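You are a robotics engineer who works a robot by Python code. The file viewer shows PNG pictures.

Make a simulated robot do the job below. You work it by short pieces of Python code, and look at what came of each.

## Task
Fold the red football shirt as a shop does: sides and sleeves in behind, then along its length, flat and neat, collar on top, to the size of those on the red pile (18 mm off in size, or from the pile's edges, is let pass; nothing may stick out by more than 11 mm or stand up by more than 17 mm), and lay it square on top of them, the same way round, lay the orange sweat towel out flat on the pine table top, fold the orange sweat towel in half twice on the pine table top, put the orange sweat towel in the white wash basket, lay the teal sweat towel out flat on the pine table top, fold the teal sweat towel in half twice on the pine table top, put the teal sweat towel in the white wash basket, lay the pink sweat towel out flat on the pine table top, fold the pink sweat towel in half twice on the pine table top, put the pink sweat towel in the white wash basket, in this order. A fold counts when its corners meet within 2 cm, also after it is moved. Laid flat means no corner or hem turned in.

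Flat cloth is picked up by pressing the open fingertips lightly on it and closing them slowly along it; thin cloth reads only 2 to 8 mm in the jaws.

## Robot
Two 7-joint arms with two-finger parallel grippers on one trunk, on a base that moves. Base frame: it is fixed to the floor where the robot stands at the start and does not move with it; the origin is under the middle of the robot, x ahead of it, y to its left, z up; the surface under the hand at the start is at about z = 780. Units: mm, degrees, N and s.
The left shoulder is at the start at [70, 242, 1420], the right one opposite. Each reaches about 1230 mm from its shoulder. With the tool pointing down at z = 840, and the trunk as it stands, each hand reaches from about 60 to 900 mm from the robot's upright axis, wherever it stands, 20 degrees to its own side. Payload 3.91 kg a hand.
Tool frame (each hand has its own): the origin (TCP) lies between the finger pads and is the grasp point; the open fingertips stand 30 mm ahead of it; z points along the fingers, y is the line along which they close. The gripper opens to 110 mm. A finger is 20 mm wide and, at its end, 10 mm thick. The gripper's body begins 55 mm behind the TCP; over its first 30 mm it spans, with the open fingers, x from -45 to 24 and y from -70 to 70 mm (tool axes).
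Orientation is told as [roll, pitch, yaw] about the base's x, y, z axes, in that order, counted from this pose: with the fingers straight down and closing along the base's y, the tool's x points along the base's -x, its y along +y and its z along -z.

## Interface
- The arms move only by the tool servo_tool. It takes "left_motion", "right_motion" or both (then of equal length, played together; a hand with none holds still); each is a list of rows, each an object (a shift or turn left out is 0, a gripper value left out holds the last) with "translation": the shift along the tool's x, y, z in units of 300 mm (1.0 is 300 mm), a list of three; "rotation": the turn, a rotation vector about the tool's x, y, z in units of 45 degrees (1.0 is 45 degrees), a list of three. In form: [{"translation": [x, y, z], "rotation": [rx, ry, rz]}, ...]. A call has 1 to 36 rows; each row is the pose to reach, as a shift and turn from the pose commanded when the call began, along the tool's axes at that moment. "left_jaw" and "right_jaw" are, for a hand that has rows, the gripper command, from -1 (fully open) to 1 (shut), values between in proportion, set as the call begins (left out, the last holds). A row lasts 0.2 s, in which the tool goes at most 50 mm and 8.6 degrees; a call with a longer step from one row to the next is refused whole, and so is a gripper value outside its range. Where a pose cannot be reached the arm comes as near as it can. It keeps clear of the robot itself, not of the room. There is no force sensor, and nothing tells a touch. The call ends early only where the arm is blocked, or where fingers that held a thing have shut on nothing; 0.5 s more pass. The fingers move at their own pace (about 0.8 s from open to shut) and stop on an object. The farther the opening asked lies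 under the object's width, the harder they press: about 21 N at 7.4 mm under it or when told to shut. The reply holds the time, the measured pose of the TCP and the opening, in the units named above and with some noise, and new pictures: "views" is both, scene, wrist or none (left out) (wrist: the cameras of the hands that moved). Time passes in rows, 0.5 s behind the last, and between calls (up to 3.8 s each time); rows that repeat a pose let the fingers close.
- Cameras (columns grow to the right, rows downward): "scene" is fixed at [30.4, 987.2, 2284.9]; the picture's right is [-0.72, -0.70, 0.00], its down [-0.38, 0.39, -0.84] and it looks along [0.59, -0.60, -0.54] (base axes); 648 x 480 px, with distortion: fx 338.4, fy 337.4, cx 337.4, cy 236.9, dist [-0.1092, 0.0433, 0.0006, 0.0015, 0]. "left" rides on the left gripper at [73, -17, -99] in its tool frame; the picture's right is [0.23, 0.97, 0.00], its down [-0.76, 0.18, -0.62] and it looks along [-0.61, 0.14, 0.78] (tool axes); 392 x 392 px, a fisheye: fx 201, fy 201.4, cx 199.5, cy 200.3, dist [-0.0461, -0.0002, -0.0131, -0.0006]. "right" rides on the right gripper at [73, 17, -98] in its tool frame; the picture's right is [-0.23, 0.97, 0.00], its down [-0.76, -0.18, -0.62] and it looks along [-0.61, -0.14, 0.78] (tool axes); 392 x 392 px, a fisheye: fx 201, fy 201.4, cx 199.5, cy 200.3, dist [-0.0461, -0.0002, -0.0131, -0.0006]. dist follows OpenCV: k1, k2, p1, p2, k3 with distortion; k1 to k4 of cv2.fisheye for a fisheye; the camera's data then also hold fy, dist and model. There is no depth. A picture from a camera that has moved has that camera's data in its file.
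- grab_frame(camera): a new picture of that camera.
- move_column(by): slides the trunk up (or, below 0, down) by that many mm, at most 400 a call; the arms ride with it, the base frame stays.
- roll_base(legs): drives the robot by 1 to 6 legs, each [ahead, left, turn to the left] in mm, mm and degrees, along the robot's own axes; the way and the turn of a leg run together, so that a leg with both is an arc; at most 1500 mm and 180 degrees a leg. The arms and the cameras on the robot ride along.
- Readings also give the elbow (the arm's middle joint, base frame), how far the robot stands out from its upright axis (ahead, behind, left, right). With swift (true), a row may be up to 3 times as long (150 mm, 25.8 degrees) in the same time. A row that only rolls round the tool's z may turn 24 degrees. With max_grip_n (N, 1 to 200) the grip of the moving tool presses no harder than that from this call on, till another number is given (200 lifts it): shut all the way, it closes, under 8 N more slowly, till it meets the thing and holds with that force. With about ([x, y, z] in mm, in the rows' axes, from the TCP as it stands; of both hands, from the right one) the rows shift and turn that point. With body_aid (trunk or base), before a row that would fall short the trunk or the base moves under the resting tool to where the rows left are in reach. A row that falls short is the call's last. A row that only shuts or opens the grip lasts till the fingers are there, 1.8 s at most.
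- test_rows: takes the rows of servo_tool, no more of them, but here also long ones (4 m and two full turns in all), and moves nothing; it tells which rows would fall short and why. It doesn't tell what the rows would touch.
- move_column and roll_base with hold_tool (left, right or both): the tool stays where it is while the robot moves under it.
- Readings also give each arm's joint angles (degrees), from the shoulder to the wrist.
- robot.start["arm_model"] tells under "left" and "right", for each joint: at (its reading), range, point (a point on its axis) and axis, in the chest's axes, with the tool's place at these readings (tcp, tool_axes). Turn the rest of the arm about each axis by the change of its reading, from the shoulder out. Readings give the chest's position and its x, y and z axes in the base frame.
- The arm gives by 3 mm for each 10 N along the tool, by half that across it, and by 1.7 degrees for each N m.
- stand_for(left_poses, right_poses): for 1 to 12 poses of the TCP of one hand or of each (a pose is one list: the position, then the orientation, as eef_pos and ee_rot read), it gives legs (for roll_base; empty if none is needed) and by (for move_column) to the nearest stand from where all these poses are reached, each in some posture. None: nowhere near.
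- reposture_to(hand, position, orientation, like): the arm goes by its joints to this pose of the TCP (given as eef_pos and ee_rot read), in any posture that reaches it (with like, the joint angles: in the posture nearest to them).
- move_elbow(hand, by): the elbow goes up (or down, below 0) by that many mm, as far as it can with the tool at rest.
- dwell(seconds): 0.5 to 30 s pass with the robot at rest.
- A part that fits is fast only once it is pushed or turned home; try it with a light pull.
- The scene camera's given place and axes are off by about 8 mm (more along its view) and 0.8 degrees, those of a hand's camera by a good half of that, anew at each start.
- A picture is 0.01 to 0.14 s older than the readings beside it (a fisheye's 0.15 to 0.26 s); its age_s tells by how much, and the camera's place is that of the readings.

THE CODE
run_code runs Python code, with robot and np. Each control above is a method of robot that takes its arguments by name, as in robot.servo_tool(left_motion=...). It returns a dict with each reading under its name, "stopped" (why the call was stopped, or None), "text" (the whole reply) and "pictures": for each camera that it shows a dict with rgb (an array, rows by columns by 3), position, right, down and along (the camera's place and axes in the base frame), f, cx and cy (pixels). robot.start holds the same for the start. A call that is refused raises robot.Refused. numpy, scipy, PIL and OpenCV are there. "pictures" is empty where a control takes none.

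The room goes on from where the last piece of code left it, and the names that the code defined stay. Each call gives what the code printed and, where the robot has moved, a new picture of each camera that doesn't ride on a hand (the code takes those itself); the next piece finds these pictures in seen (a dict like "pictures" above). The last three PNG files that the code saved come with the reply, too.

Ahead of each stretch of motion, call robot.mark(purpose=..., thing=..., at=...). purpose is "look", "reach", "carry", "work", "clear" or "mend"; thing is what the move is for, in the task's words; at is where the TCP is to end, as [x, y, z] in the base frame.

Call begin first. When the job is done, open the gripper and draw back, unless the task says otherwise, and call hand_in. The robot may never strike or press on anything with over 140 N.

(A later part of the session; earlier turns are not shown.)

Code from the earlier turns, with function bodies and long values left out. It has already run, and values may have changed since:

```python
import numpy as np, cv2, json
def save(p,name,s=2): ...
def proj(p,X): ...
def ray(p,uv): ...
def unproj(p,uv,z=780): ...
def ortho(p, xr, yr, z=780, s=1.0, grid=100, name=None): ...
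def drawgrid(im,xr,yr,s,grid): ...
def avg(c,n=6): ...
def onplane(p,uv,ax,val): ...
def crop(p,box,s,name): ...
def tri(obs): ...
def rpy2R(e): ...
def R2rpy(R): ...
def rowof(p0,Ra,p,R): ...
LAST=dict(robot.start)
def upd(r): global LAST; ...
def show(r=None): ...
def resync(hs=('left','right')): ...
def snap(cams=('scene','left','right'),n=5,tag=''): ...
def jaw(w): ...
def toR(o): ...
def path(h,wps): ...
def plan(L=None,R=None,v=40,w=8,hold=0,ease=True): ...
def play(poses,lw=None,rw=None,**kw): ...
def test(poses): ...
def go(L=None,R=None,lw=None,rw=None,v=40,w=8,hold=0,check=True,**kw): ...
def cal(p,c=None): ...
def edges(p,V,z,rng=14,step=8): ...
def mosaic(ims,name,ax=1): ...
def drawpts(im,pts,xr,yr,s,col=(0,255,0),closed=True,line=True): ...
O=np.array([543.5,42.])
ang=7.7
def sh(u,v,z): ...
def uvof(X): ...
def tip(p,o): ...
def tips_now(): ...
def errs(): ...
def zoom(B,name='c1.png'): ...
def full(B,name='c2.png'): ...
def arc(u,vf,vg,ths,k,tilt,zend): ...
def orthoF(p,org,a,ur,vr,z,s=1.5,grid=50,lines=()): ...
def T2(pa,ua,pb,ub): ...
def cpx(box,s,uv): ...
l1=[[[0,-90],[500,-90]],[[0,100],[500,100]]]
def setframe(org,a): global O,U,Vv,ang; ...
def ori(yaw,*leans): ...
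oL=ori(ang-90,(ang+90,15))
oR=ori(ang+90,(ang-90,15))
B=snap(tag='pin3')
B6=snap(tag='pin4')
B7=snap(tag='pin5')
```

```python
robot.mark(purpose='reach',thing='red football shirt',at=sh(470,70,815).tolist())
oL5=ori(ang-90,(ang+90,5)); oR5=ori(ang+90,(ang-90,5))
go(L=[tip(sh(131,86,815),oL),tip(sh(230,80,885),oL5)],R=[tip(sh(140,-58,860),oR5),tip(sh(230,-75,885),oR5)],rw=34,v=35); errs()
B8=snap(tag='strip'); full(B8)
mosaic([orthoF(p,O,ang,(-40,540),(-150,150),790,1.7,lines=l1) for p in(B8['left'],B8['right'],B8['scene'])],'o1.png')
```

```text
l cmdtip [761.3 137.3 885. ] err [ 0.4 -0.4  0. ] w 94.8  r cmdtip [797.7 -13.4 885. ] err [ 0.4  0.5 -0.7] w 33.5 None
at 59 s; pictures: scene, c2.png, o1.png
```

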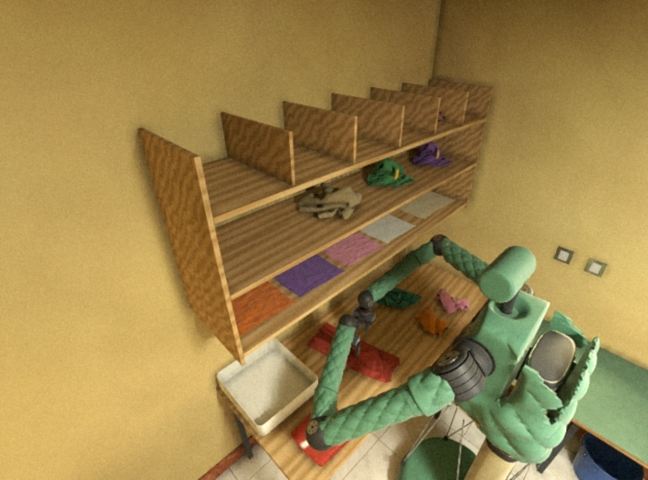

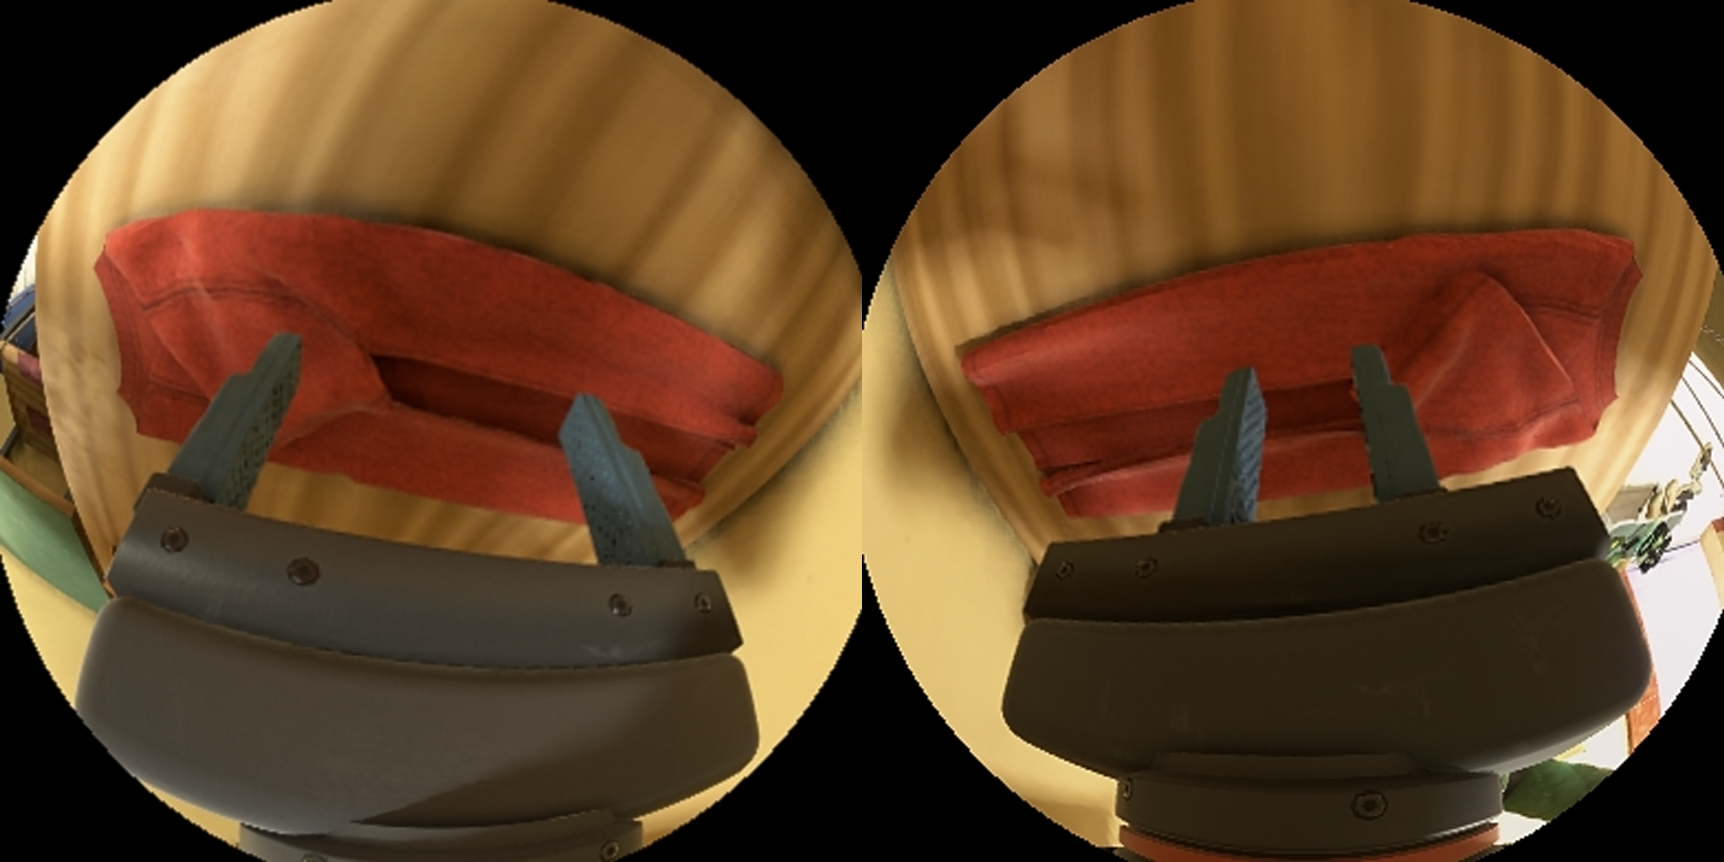

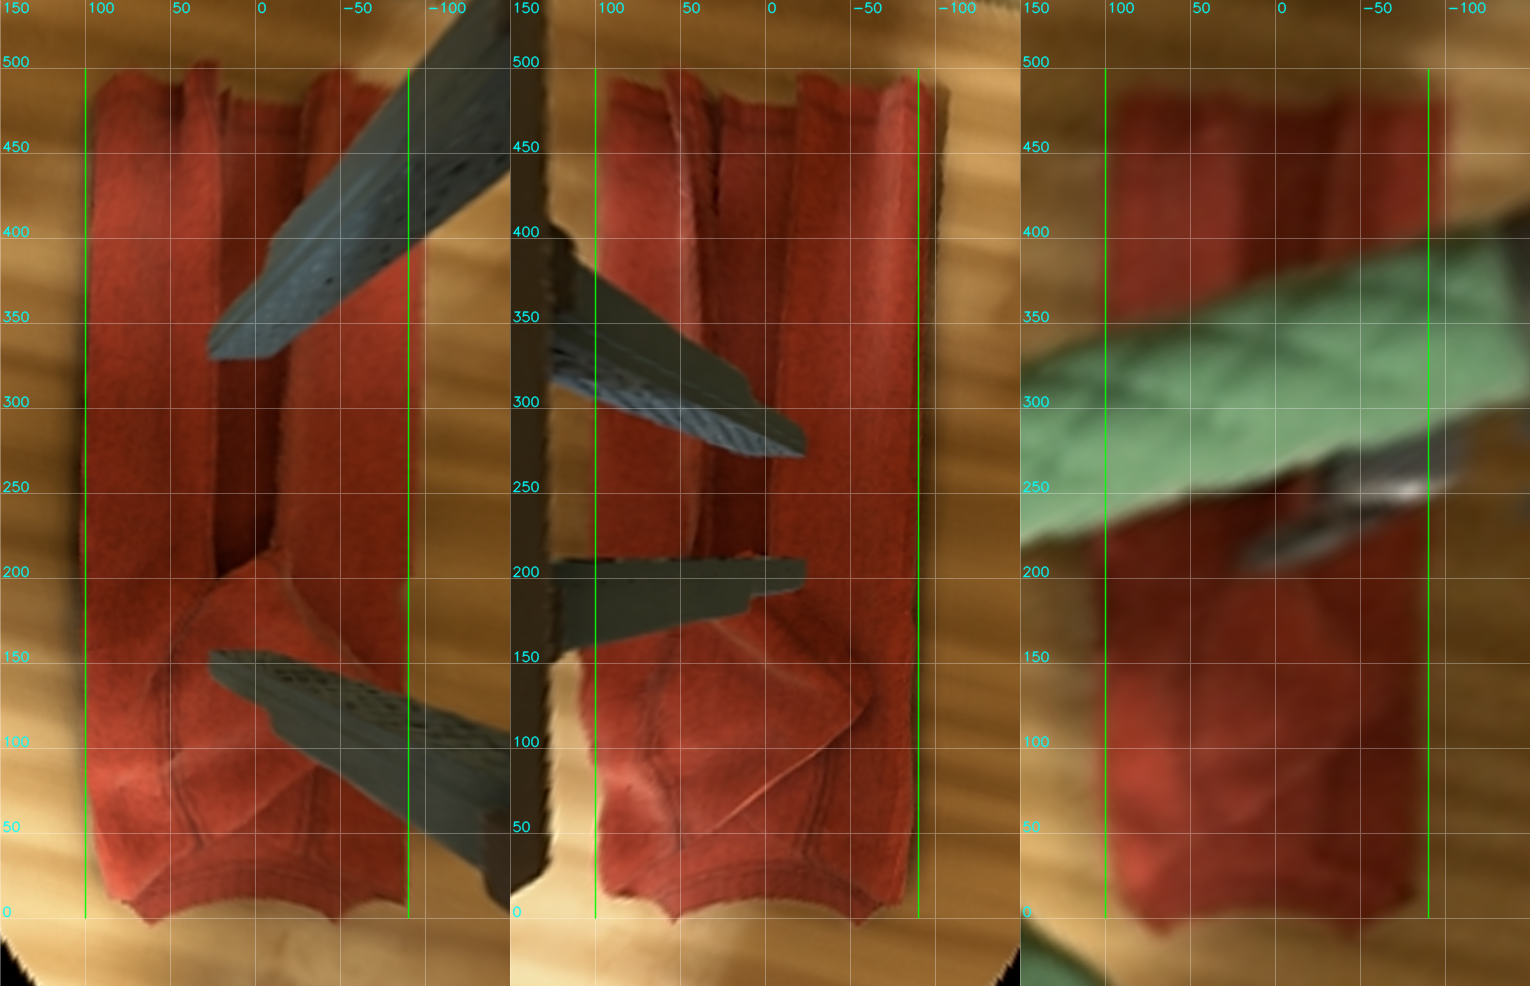

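```python
robot.mark(purpose='mend',thing='red football shirt',at=sh(44,86,818).tolist())
go(L=[tip(sh(80,60,845),oL),tip(sh(47,54,805),oL),tip(sh(47,55,789),oL)],R=[tip(sh(80,-56,845),oR),tip(sh(43,-50,805),oR),tip(sh(43,-51,787.7),oR)],lw=16,rw=16,v=32); errs()
go(L=[tip(sh(44,86,788),oL)],R=[tip(sh(42,-69,787.5),oR)],v=9); errs()
B=snap(tag='shoulders'); full(B)
mosaic([orthoF(p,O,ang,(-40,260),(-130,130),787,2.4,lines=l1) for p in(B['left'],B['right'])],'o1.png')
```

```text
l cmdtip [589.3  69.9 789. ] err [-0.2 -1.4 -0.6] w 15.7  r cmdtip [610.3 -34.  787.7] err [ 0.7 -1.3 -0.4] w 15.7 None
l cmdtip [579.1  99.3 788. ] err [ 0.5 -1.6  0.1] w 15.7  r cmdtip [613.6 -51.8 787.5] err [ 0.3 -0.8 -0.3] w 15.4 None
at 63 s; pictures: scene, c2.png, o1.png
```

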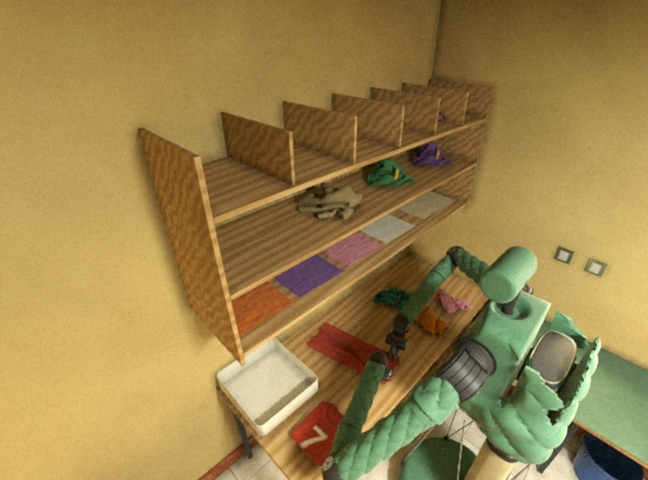

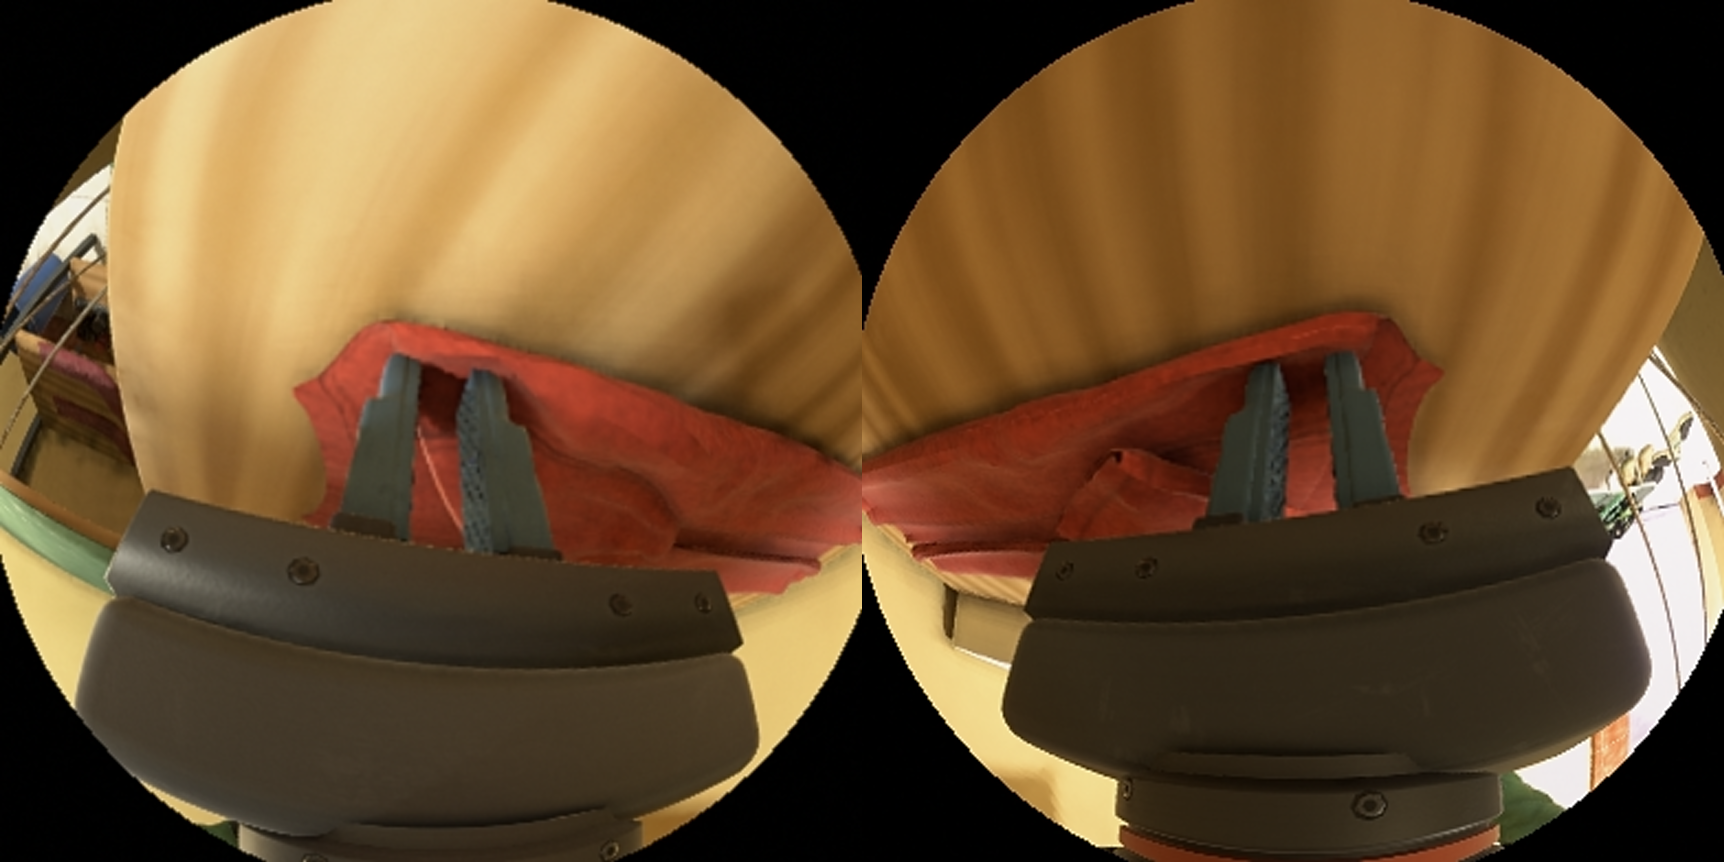

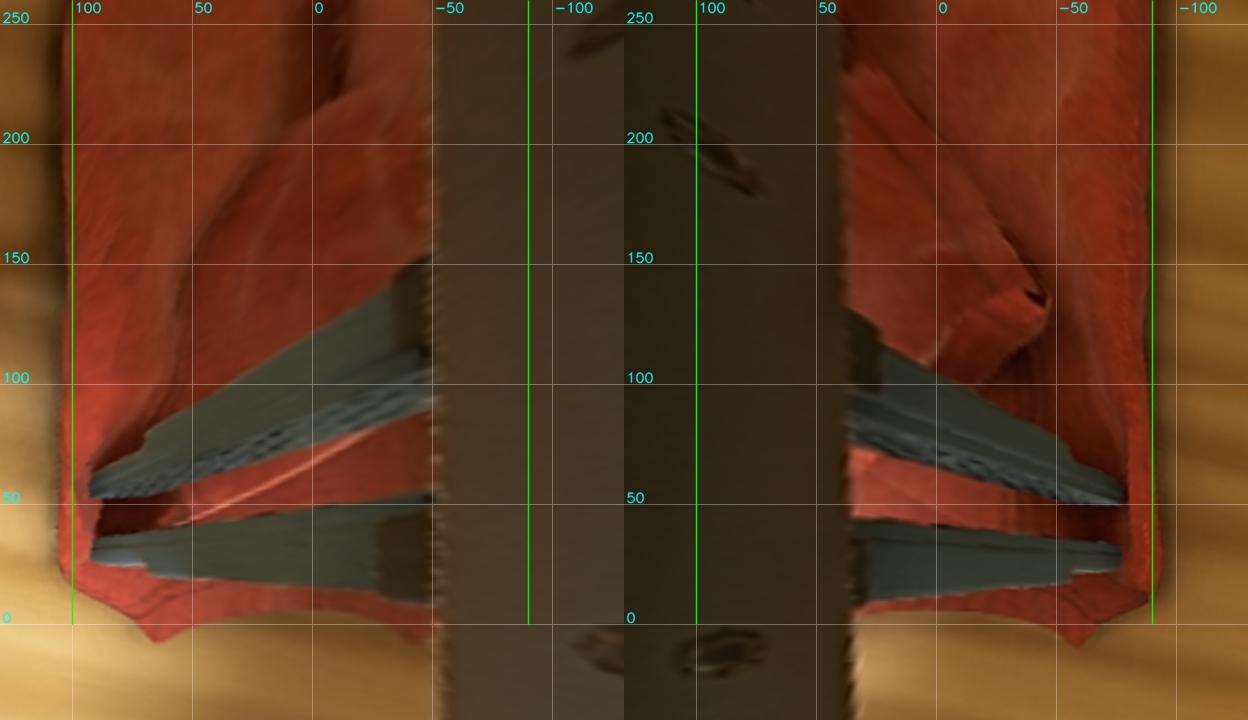

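```python
robot.mark(purpose='reach',thing='red football shirt',at=sh(470,70,815).tolist())
go(L=[tip(sh(45,86,815),oL),tip(sh(210,80,880),oL5)],R=[tip(sh(43,-69,815),oR),tip(sh(210,-75,880),oR5)],v=40); errs()
B8=snap(tag='strip2')
go(L=[tip(sh(455,70,825),oL5)],R=[tip(sh(455,-74,825),oR5)],lw=36,rw=36,v=45); errs(); show()
B9=snap(tag='hem'); full(B9)
mosaic([orthoF(p,O,ang,(-40,540),(-140,140),788,1.5,lines=l1) for p in(B8['left'],B8['right'],B9['left'],B9['right'])],'o1.png')
```

```text
l cmdtip [741.8 132.6 880. ] err [-0.3 -0.3  0.1] w 15.7  r cmdtip [778.3 -18.1 880. ] err [0.1 0.1 0.2] w 15.4 None
l cmdtip [982.3 180.4 825. ] err [ 0.1 -0.7 -0.6] w 35.6  r cmdtip [1016.2   40.5  825. ] err [0.  0.8 0. ] w 35.4 None
left [981.8, 182.3, 854.3] [-0.2, -5.4, -76.3] w 35.6 cmd [981.7 183.  854.9] [  0.   -5.  -76.4] elb [563.0, 496.0, 1059.0] q [50.1, 31.2, -58.5, 81.3, 58.7, -87.3, -36.4]
right [1016.8, 38.7, 854.9] [0.1, -5.3, 103.8] w 35.4 cmd [1016.8   37.9  854.9] [  0.   -5.  103.6] elb [703.0, -336.0, 1230.0] q [77.8, 13.8, -103.9, 65.5, 89.8, -66.2, -51.5]
t 66.6 stopped None base [115.8, -3.5, 0.0] chest [129.4, 2.2, 1350.3]
at 67 s; pictures: scene, c2.png, o1.png
```

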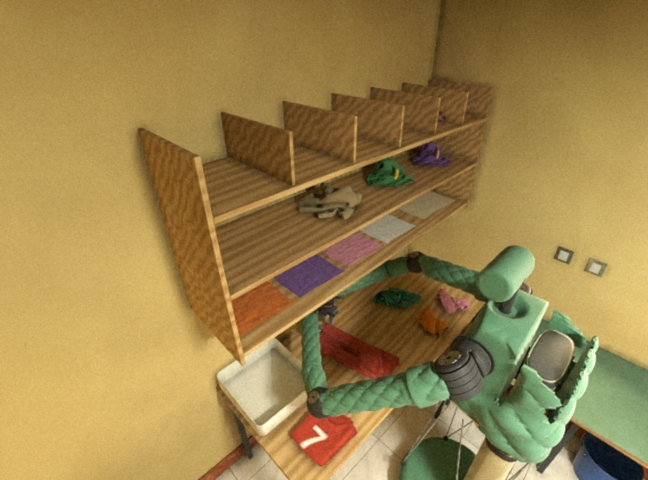

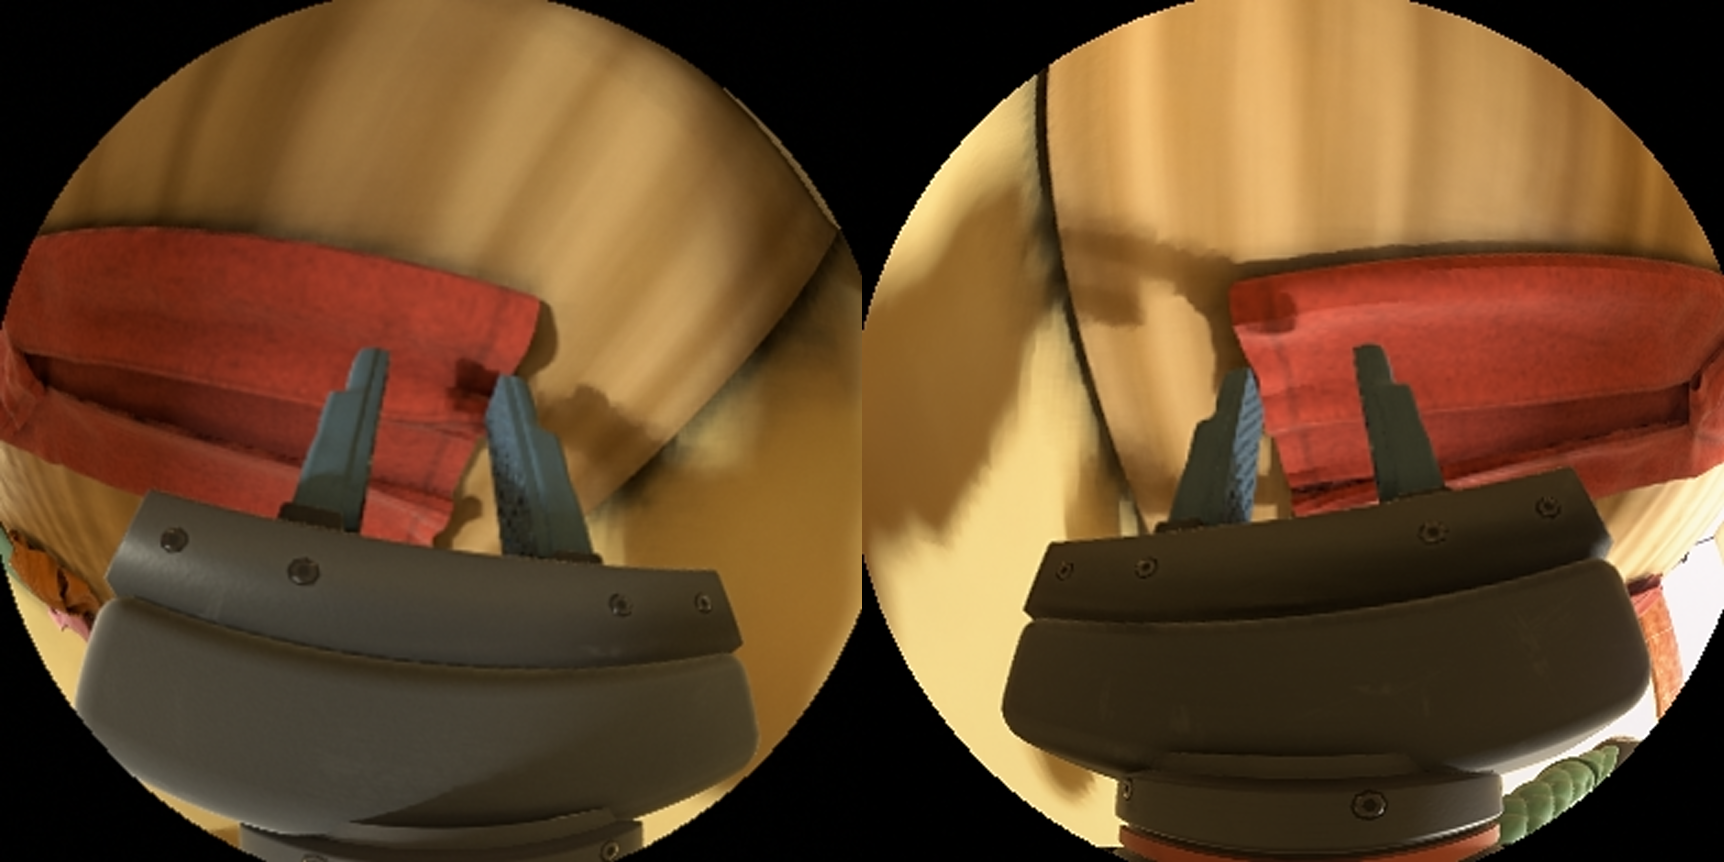

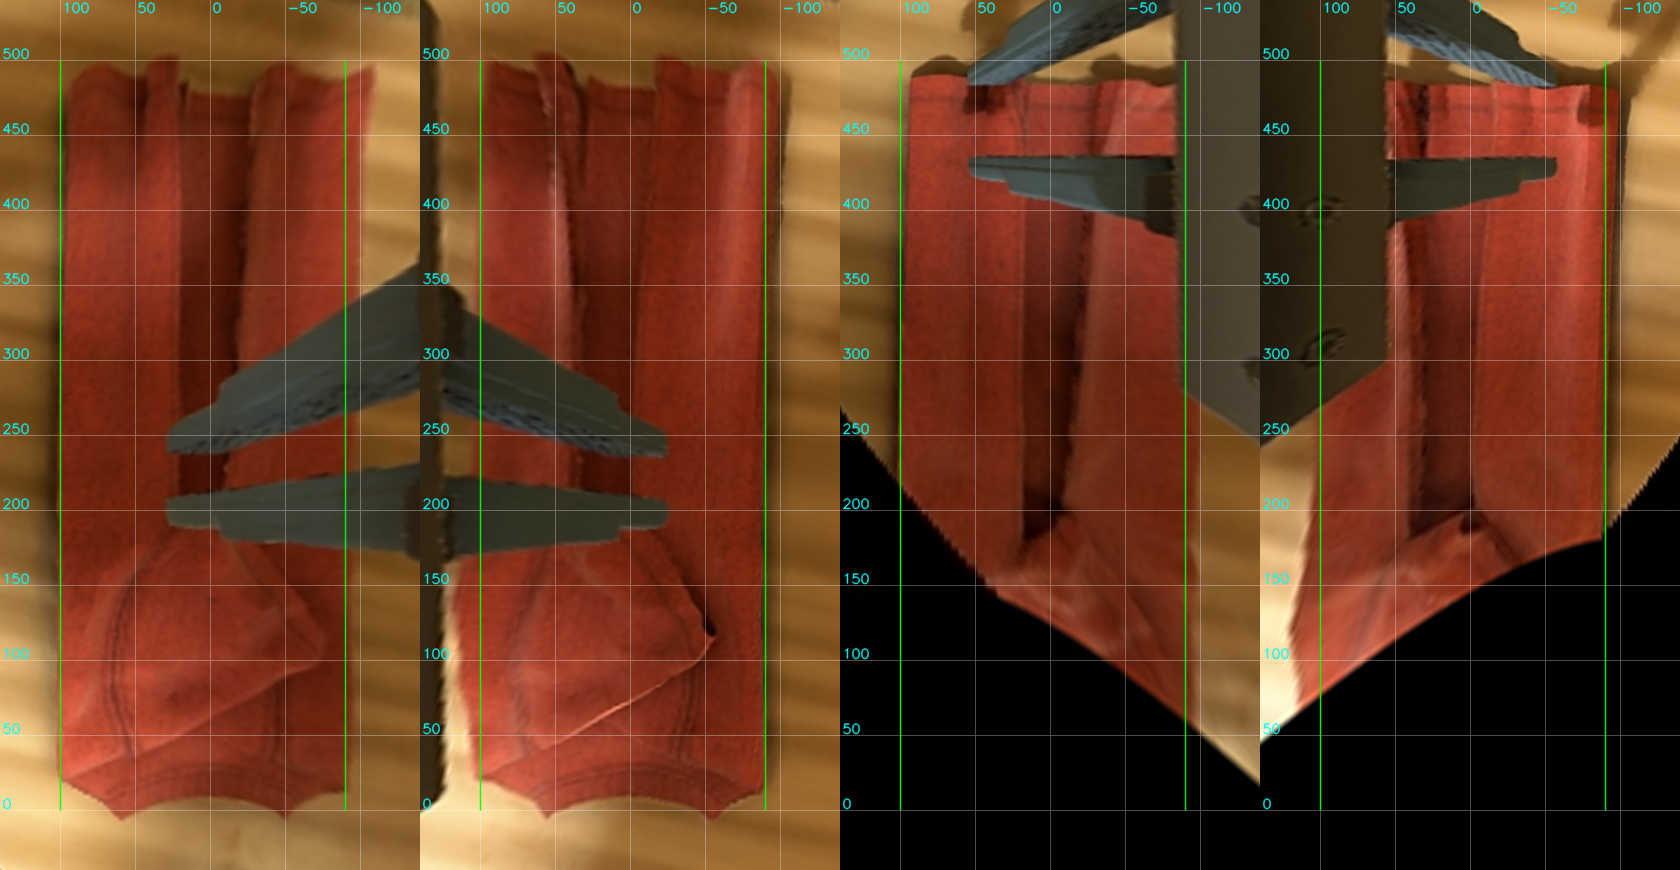

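```python
go(L=[tip(sh(461,68,800),oL5),tip(sh(462,68,783.3),oL5)],R=[tip(sh(457,-74,800),oR5),tip(sh(457,-74,783.3),oR5)],lw=38,rw=38,v=22); errs()
B=snap(('left','right'),tag='touch3'); zoom(B,'c0.png')
robot.mark(purpose='work',thing='red football shirt',at=sh(57,75,835).tolist())
for wv in (28,18,0):
    c=max(wv,6)/2
    play(plan(L=[tip(sh(443+c,68,783.3),oL5)],R=[tip(sh(438+c,-74,783.3),oR5)],hold=0 if wv else 2),lw=wv,rw=wv); errs()
B=snap(('left','right'),tag='pinch3'); zoom(B)
```

```text
l cmdtip [989.6 180.1 783.3] err [ 0.2 -1.2  2. ] w 35.9  r cmdtip [1018.1   40.9  783.3] err [0.6 1.1 1.9] w 37.5 None
l cmdtip [984.7 179.  783.3] err [ 1.6 -0.9  1.9] w 27.5  r cmdtip [1013.2   39.8  783.3] err [1.1 0.9 2.1] w 27.8 None
l cmdtip [979.9 177.8 783.3] err [ 1.2 -0.7  2. ] w 18.1  r cmdtip [1008.4   38.6  783.3] err [1.7 0.8 2. ] w 18.4 None
l cmdtip [974.  176.4 783.3] err [ 1.  -0.7  1.9] w 7.3  r cmdtip [1002.6   37.2  783.3] err [0.6 1.2 2.3] w 4.1 None
at 71 s; pictures: scene, c0.png, c1.png
```

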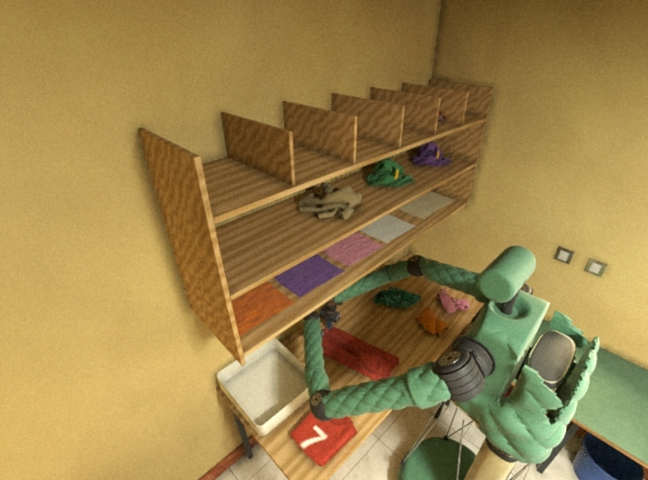

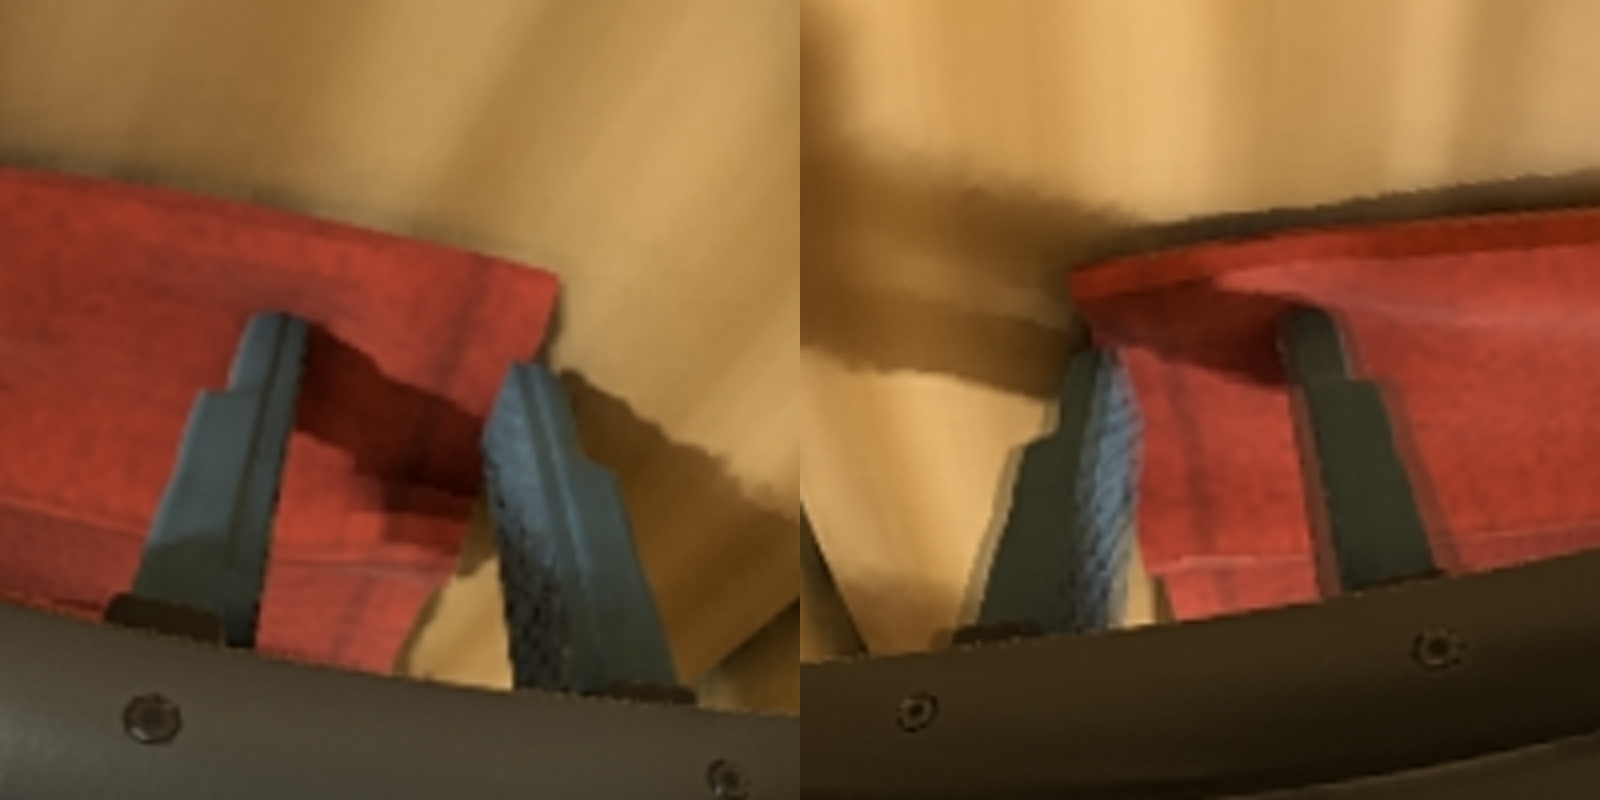

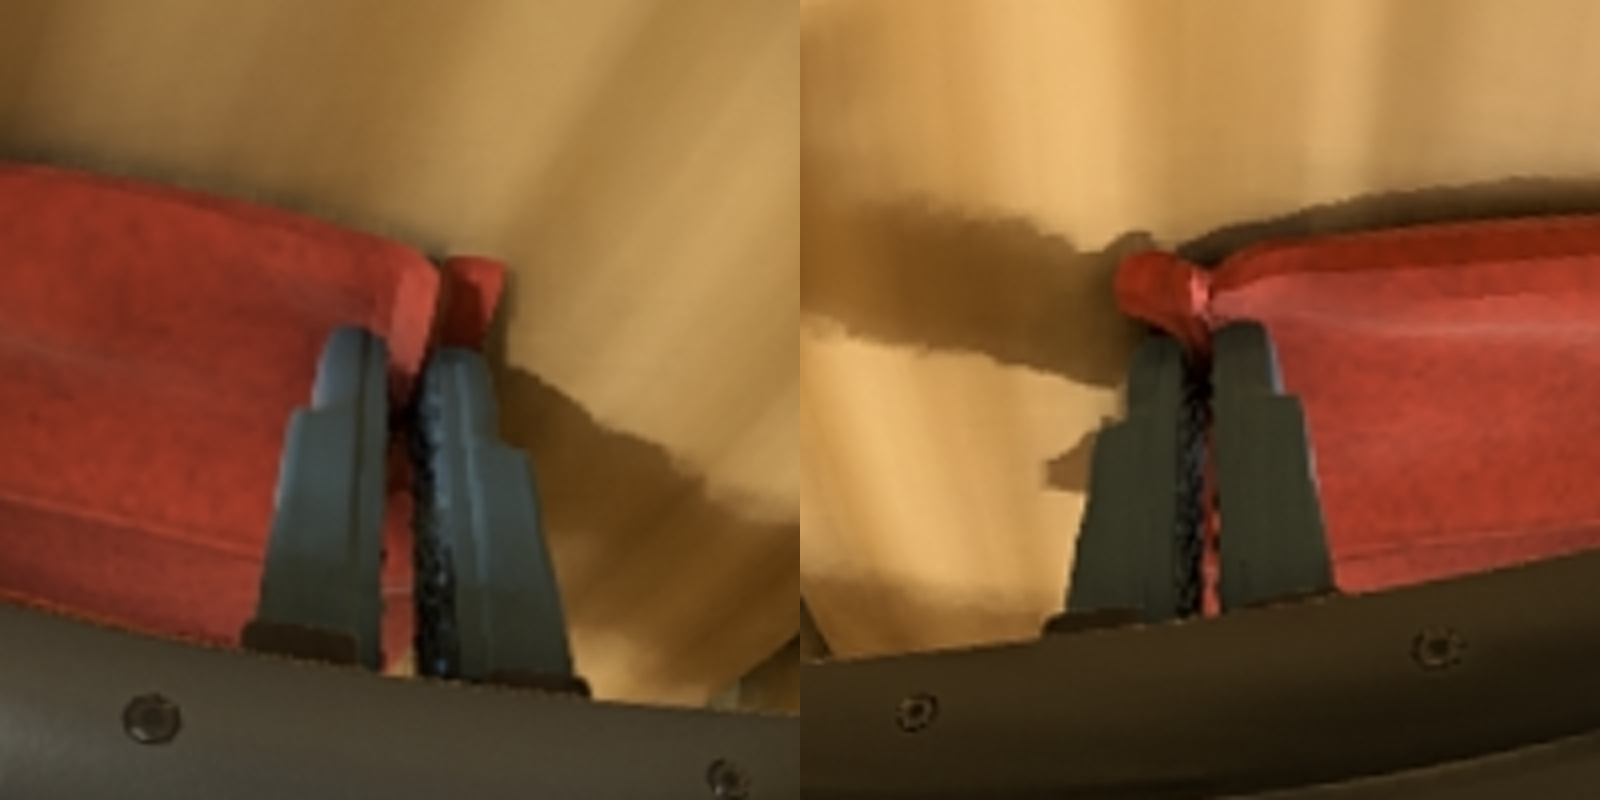

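```python
def arcU(side,u0,u1,v0,v1,ths,k,zend,tilt=35):
    uf=(u0+u1)/2; r=u0-uf; out=[]
    for th in ths:
        t=np.radians(th); f=th/180
        out.append(tip(sh(uf+r*np.cos(t),v0+(v1-v0)*f,785+k*r*np.sin(t)+(zend-785)*f),ori(ang-90*side,(ang+90*side,5),(ang+180,tilt*np.clip((th-40)/140,0,1)))))
    return out
aL=lambda ths:arcU(1,446,59,68,76,ths,.72,812); aR=lambda ths:arcU(-1,441,54,-74,-64,ths,.72,812)
print(test(plan(L=aL([12,25,45,70,95,120,145,165,180]),R=aR([12,25,45,70,95,120,145,165,180]))))
go(L=aL([10,22,38]),R=aR([10,22,38]),v=28); errs()
B=snap(tag='lift3'); full(B); crop(B['scene'],(270,280,440,420),6,'c1.png')
```

```text
every row is in reach
l cmdtip [933.8 168.4 876.5] err [ 0.1 -0.4 -0.4] w 7.3  r cmdtip [962.2  29.6 876.5] err [ 0.5  0.1 -0.3] w 3.8 None
at 72 s; pictures: scene, c2.png, c1.png
```

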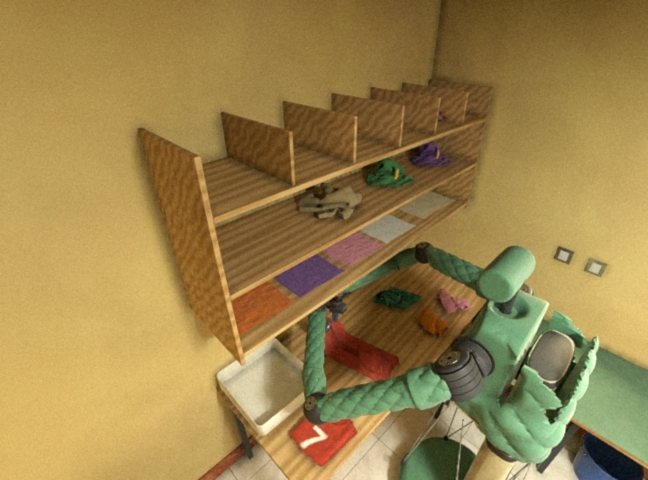

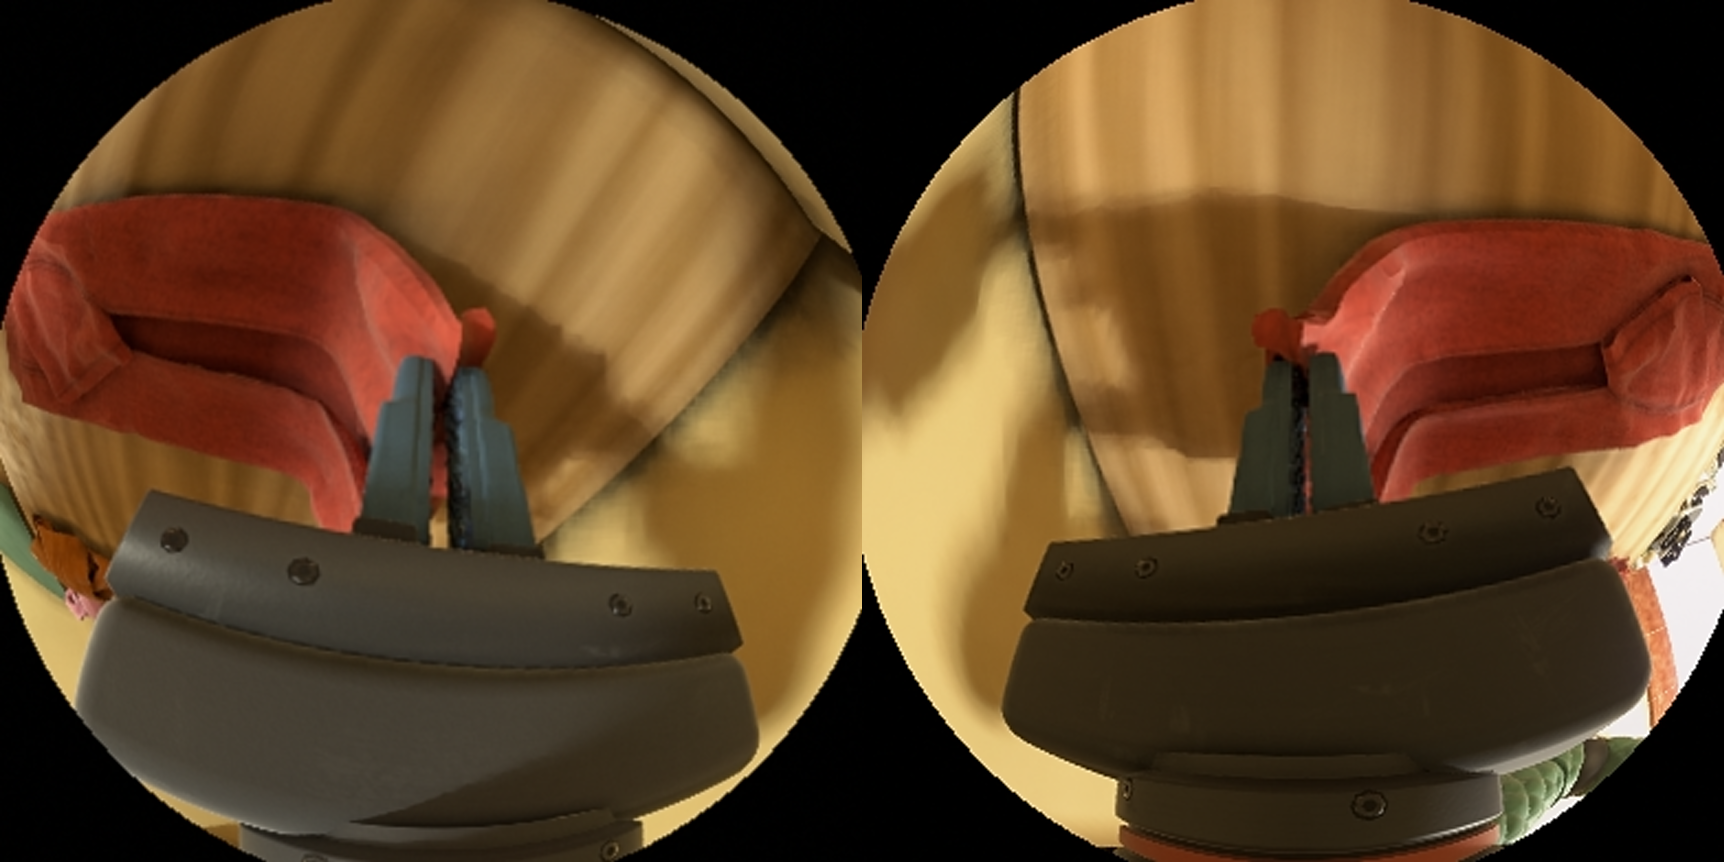

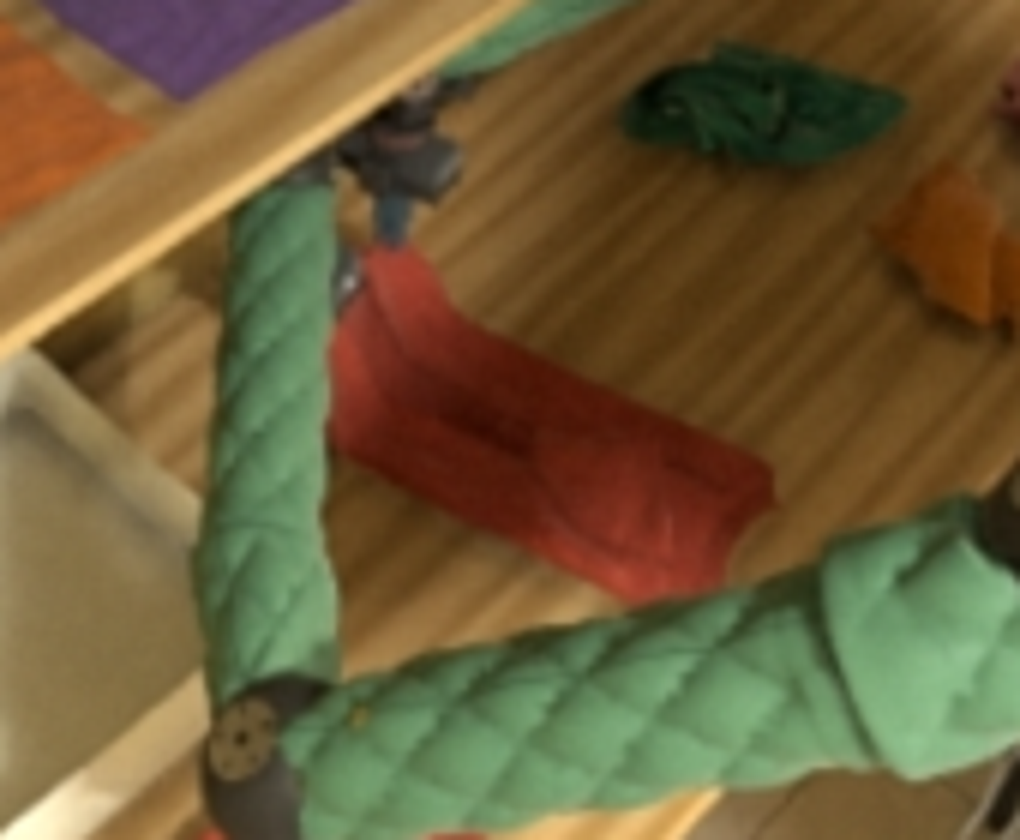

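```python
go(L=aL([55,75,95,115,135,155,170]),R=aR([55,75,95,115,135,155,170]),v=30); errs(); show()
B=snap(tag='fold3'); full(B)
mosaic([orthoF(p,O,ang,(-60,320),(-140,140),790,2,lines=l1) for p in(B['left'],B['right'],B['scene'])],'o1.png')
```

```text
STOPPED stopped in row 4 (right hand): the arm was blocked; the commanded pose is now the measured one
l cmdtip [906.3 161.6 899.8] err [0. 0. 0.] w 7.3  r cmdtip [933.4  25.1 898.4] err [0. 0. 0.] w 3.8 stopped in row 4 (right hand): the arm was blocked; the commanded pose is now the measured one
left [904.2, 164.1, 929.6] [2.8, -5.5, -76.5] w 7.3 cmd [904.2 164.1 929.6] [  2.8  -5.5 -76.5] elb [538.0, 541.0, 1070.0] q [49.2, 36.8, -57.8, 99.1, 58.5, -92.4, -25.9]
right [932.6, 22.2, 928.3] [-2.9, -4.9, 104.1] w 3.8 cmd [932.6  22.2 928.3] [ -2.9  -4.9 104.1] elb [693.0, -416.0, 1288.0] q [84.2, 22.5, -106.1, 87.6, 85.3, -65.5, -37.4]
t 73.4 stopped stopped in row 4 (right hand): the arm was blocked; the commanded pose is now the measured one base [115.8, -3.5, 0.0] chest [128.8, 1.6, 1349.4]
at 74 s; pictures: scene, c2.png, o1.png
```

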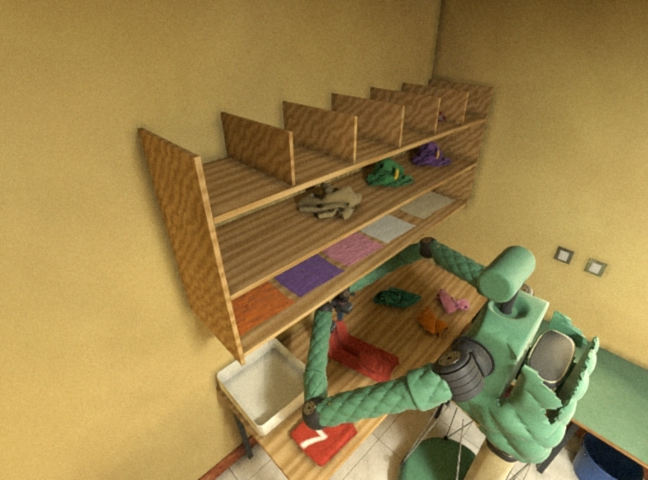

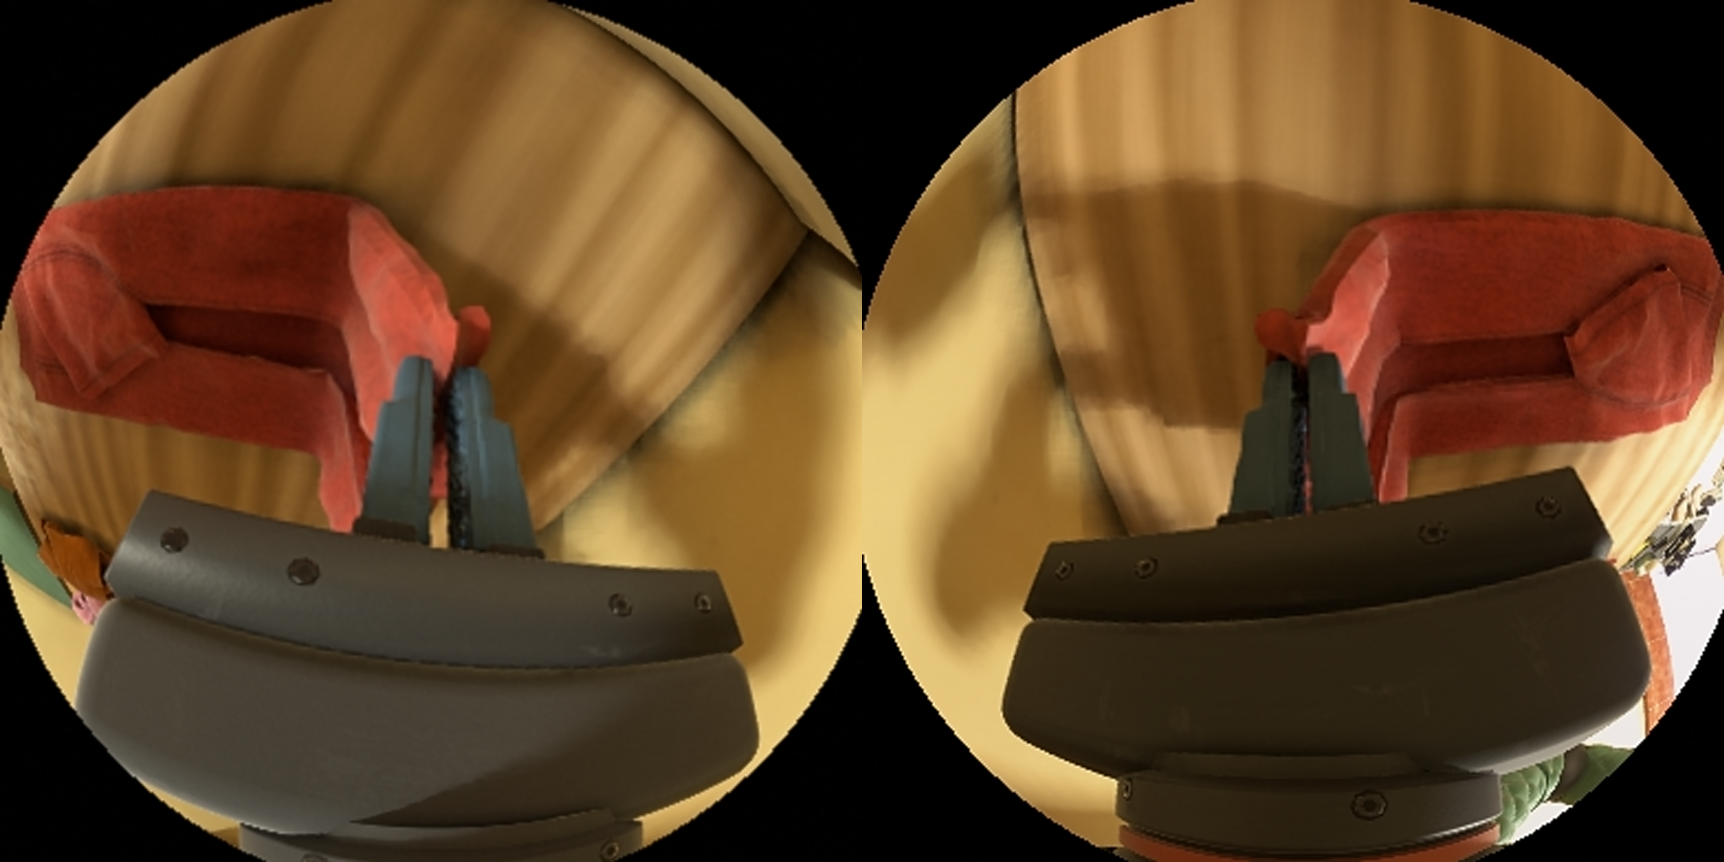

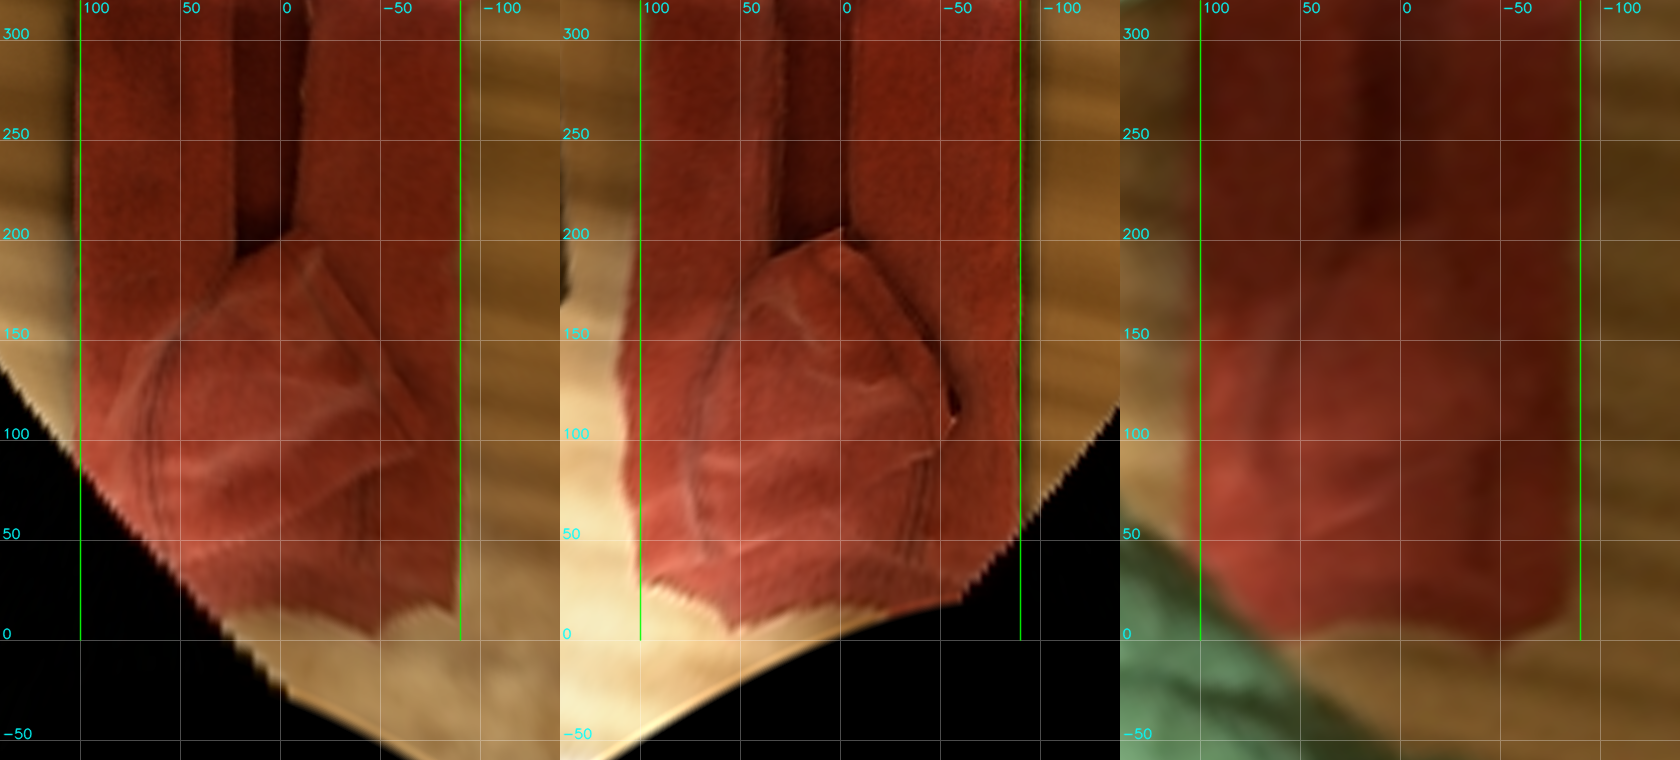

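```python
robot.mark(purpose='mend',thing='red football shirt',at=list(LAST['right_eef_pos']))
r=upd(robot.move_elbow(hand='right',by=-200)); show(); print(r['text'][:200])
B=snap(('scene',),tag='elb'); save(B['scene'],'c1.png',2.2)
```

```text
left [903.4, 163.9, 929.0] [2.9, -5.5, -76.5] w 7.3 cmd [904.2 164.1 929.6] [  2.8  -5.5 -76.5] elb [539.0, 541.0, 1069.0] q [49.2, 36.7, -57.8, 99.0, 58.5, -92.4, -25.9]
right [931.9, 21.6, 927.9] [-2.9, -4.9, 104.1] w 3.8 cmd [932.6  22.2 928.3] [ -2.9  -4.9 104.1] elb [631.0, -409.0, 1093.0] q [58.8, 21.6, -69.3, 87.5, 61.7, -90.0, -44.8]
t 75.4 stopped None base [115.9, -3.5, 0.0] chest [127.5, 1.8, 1348.4]
time_s: 75.4
left_eef_pos: [903.4, 163.9, 929.0]
left_ee_rot: [2.9, -5.5, -76.5]
left_width: 7.3
left_joint angles: [49.2, 36.7, -57.8, 99.0, 58.5, -92.4, -25.9]
left_elbow: [539.0, 541.0, 1069.0]
rig
at 76 s; pictures: scene, c1.png
```

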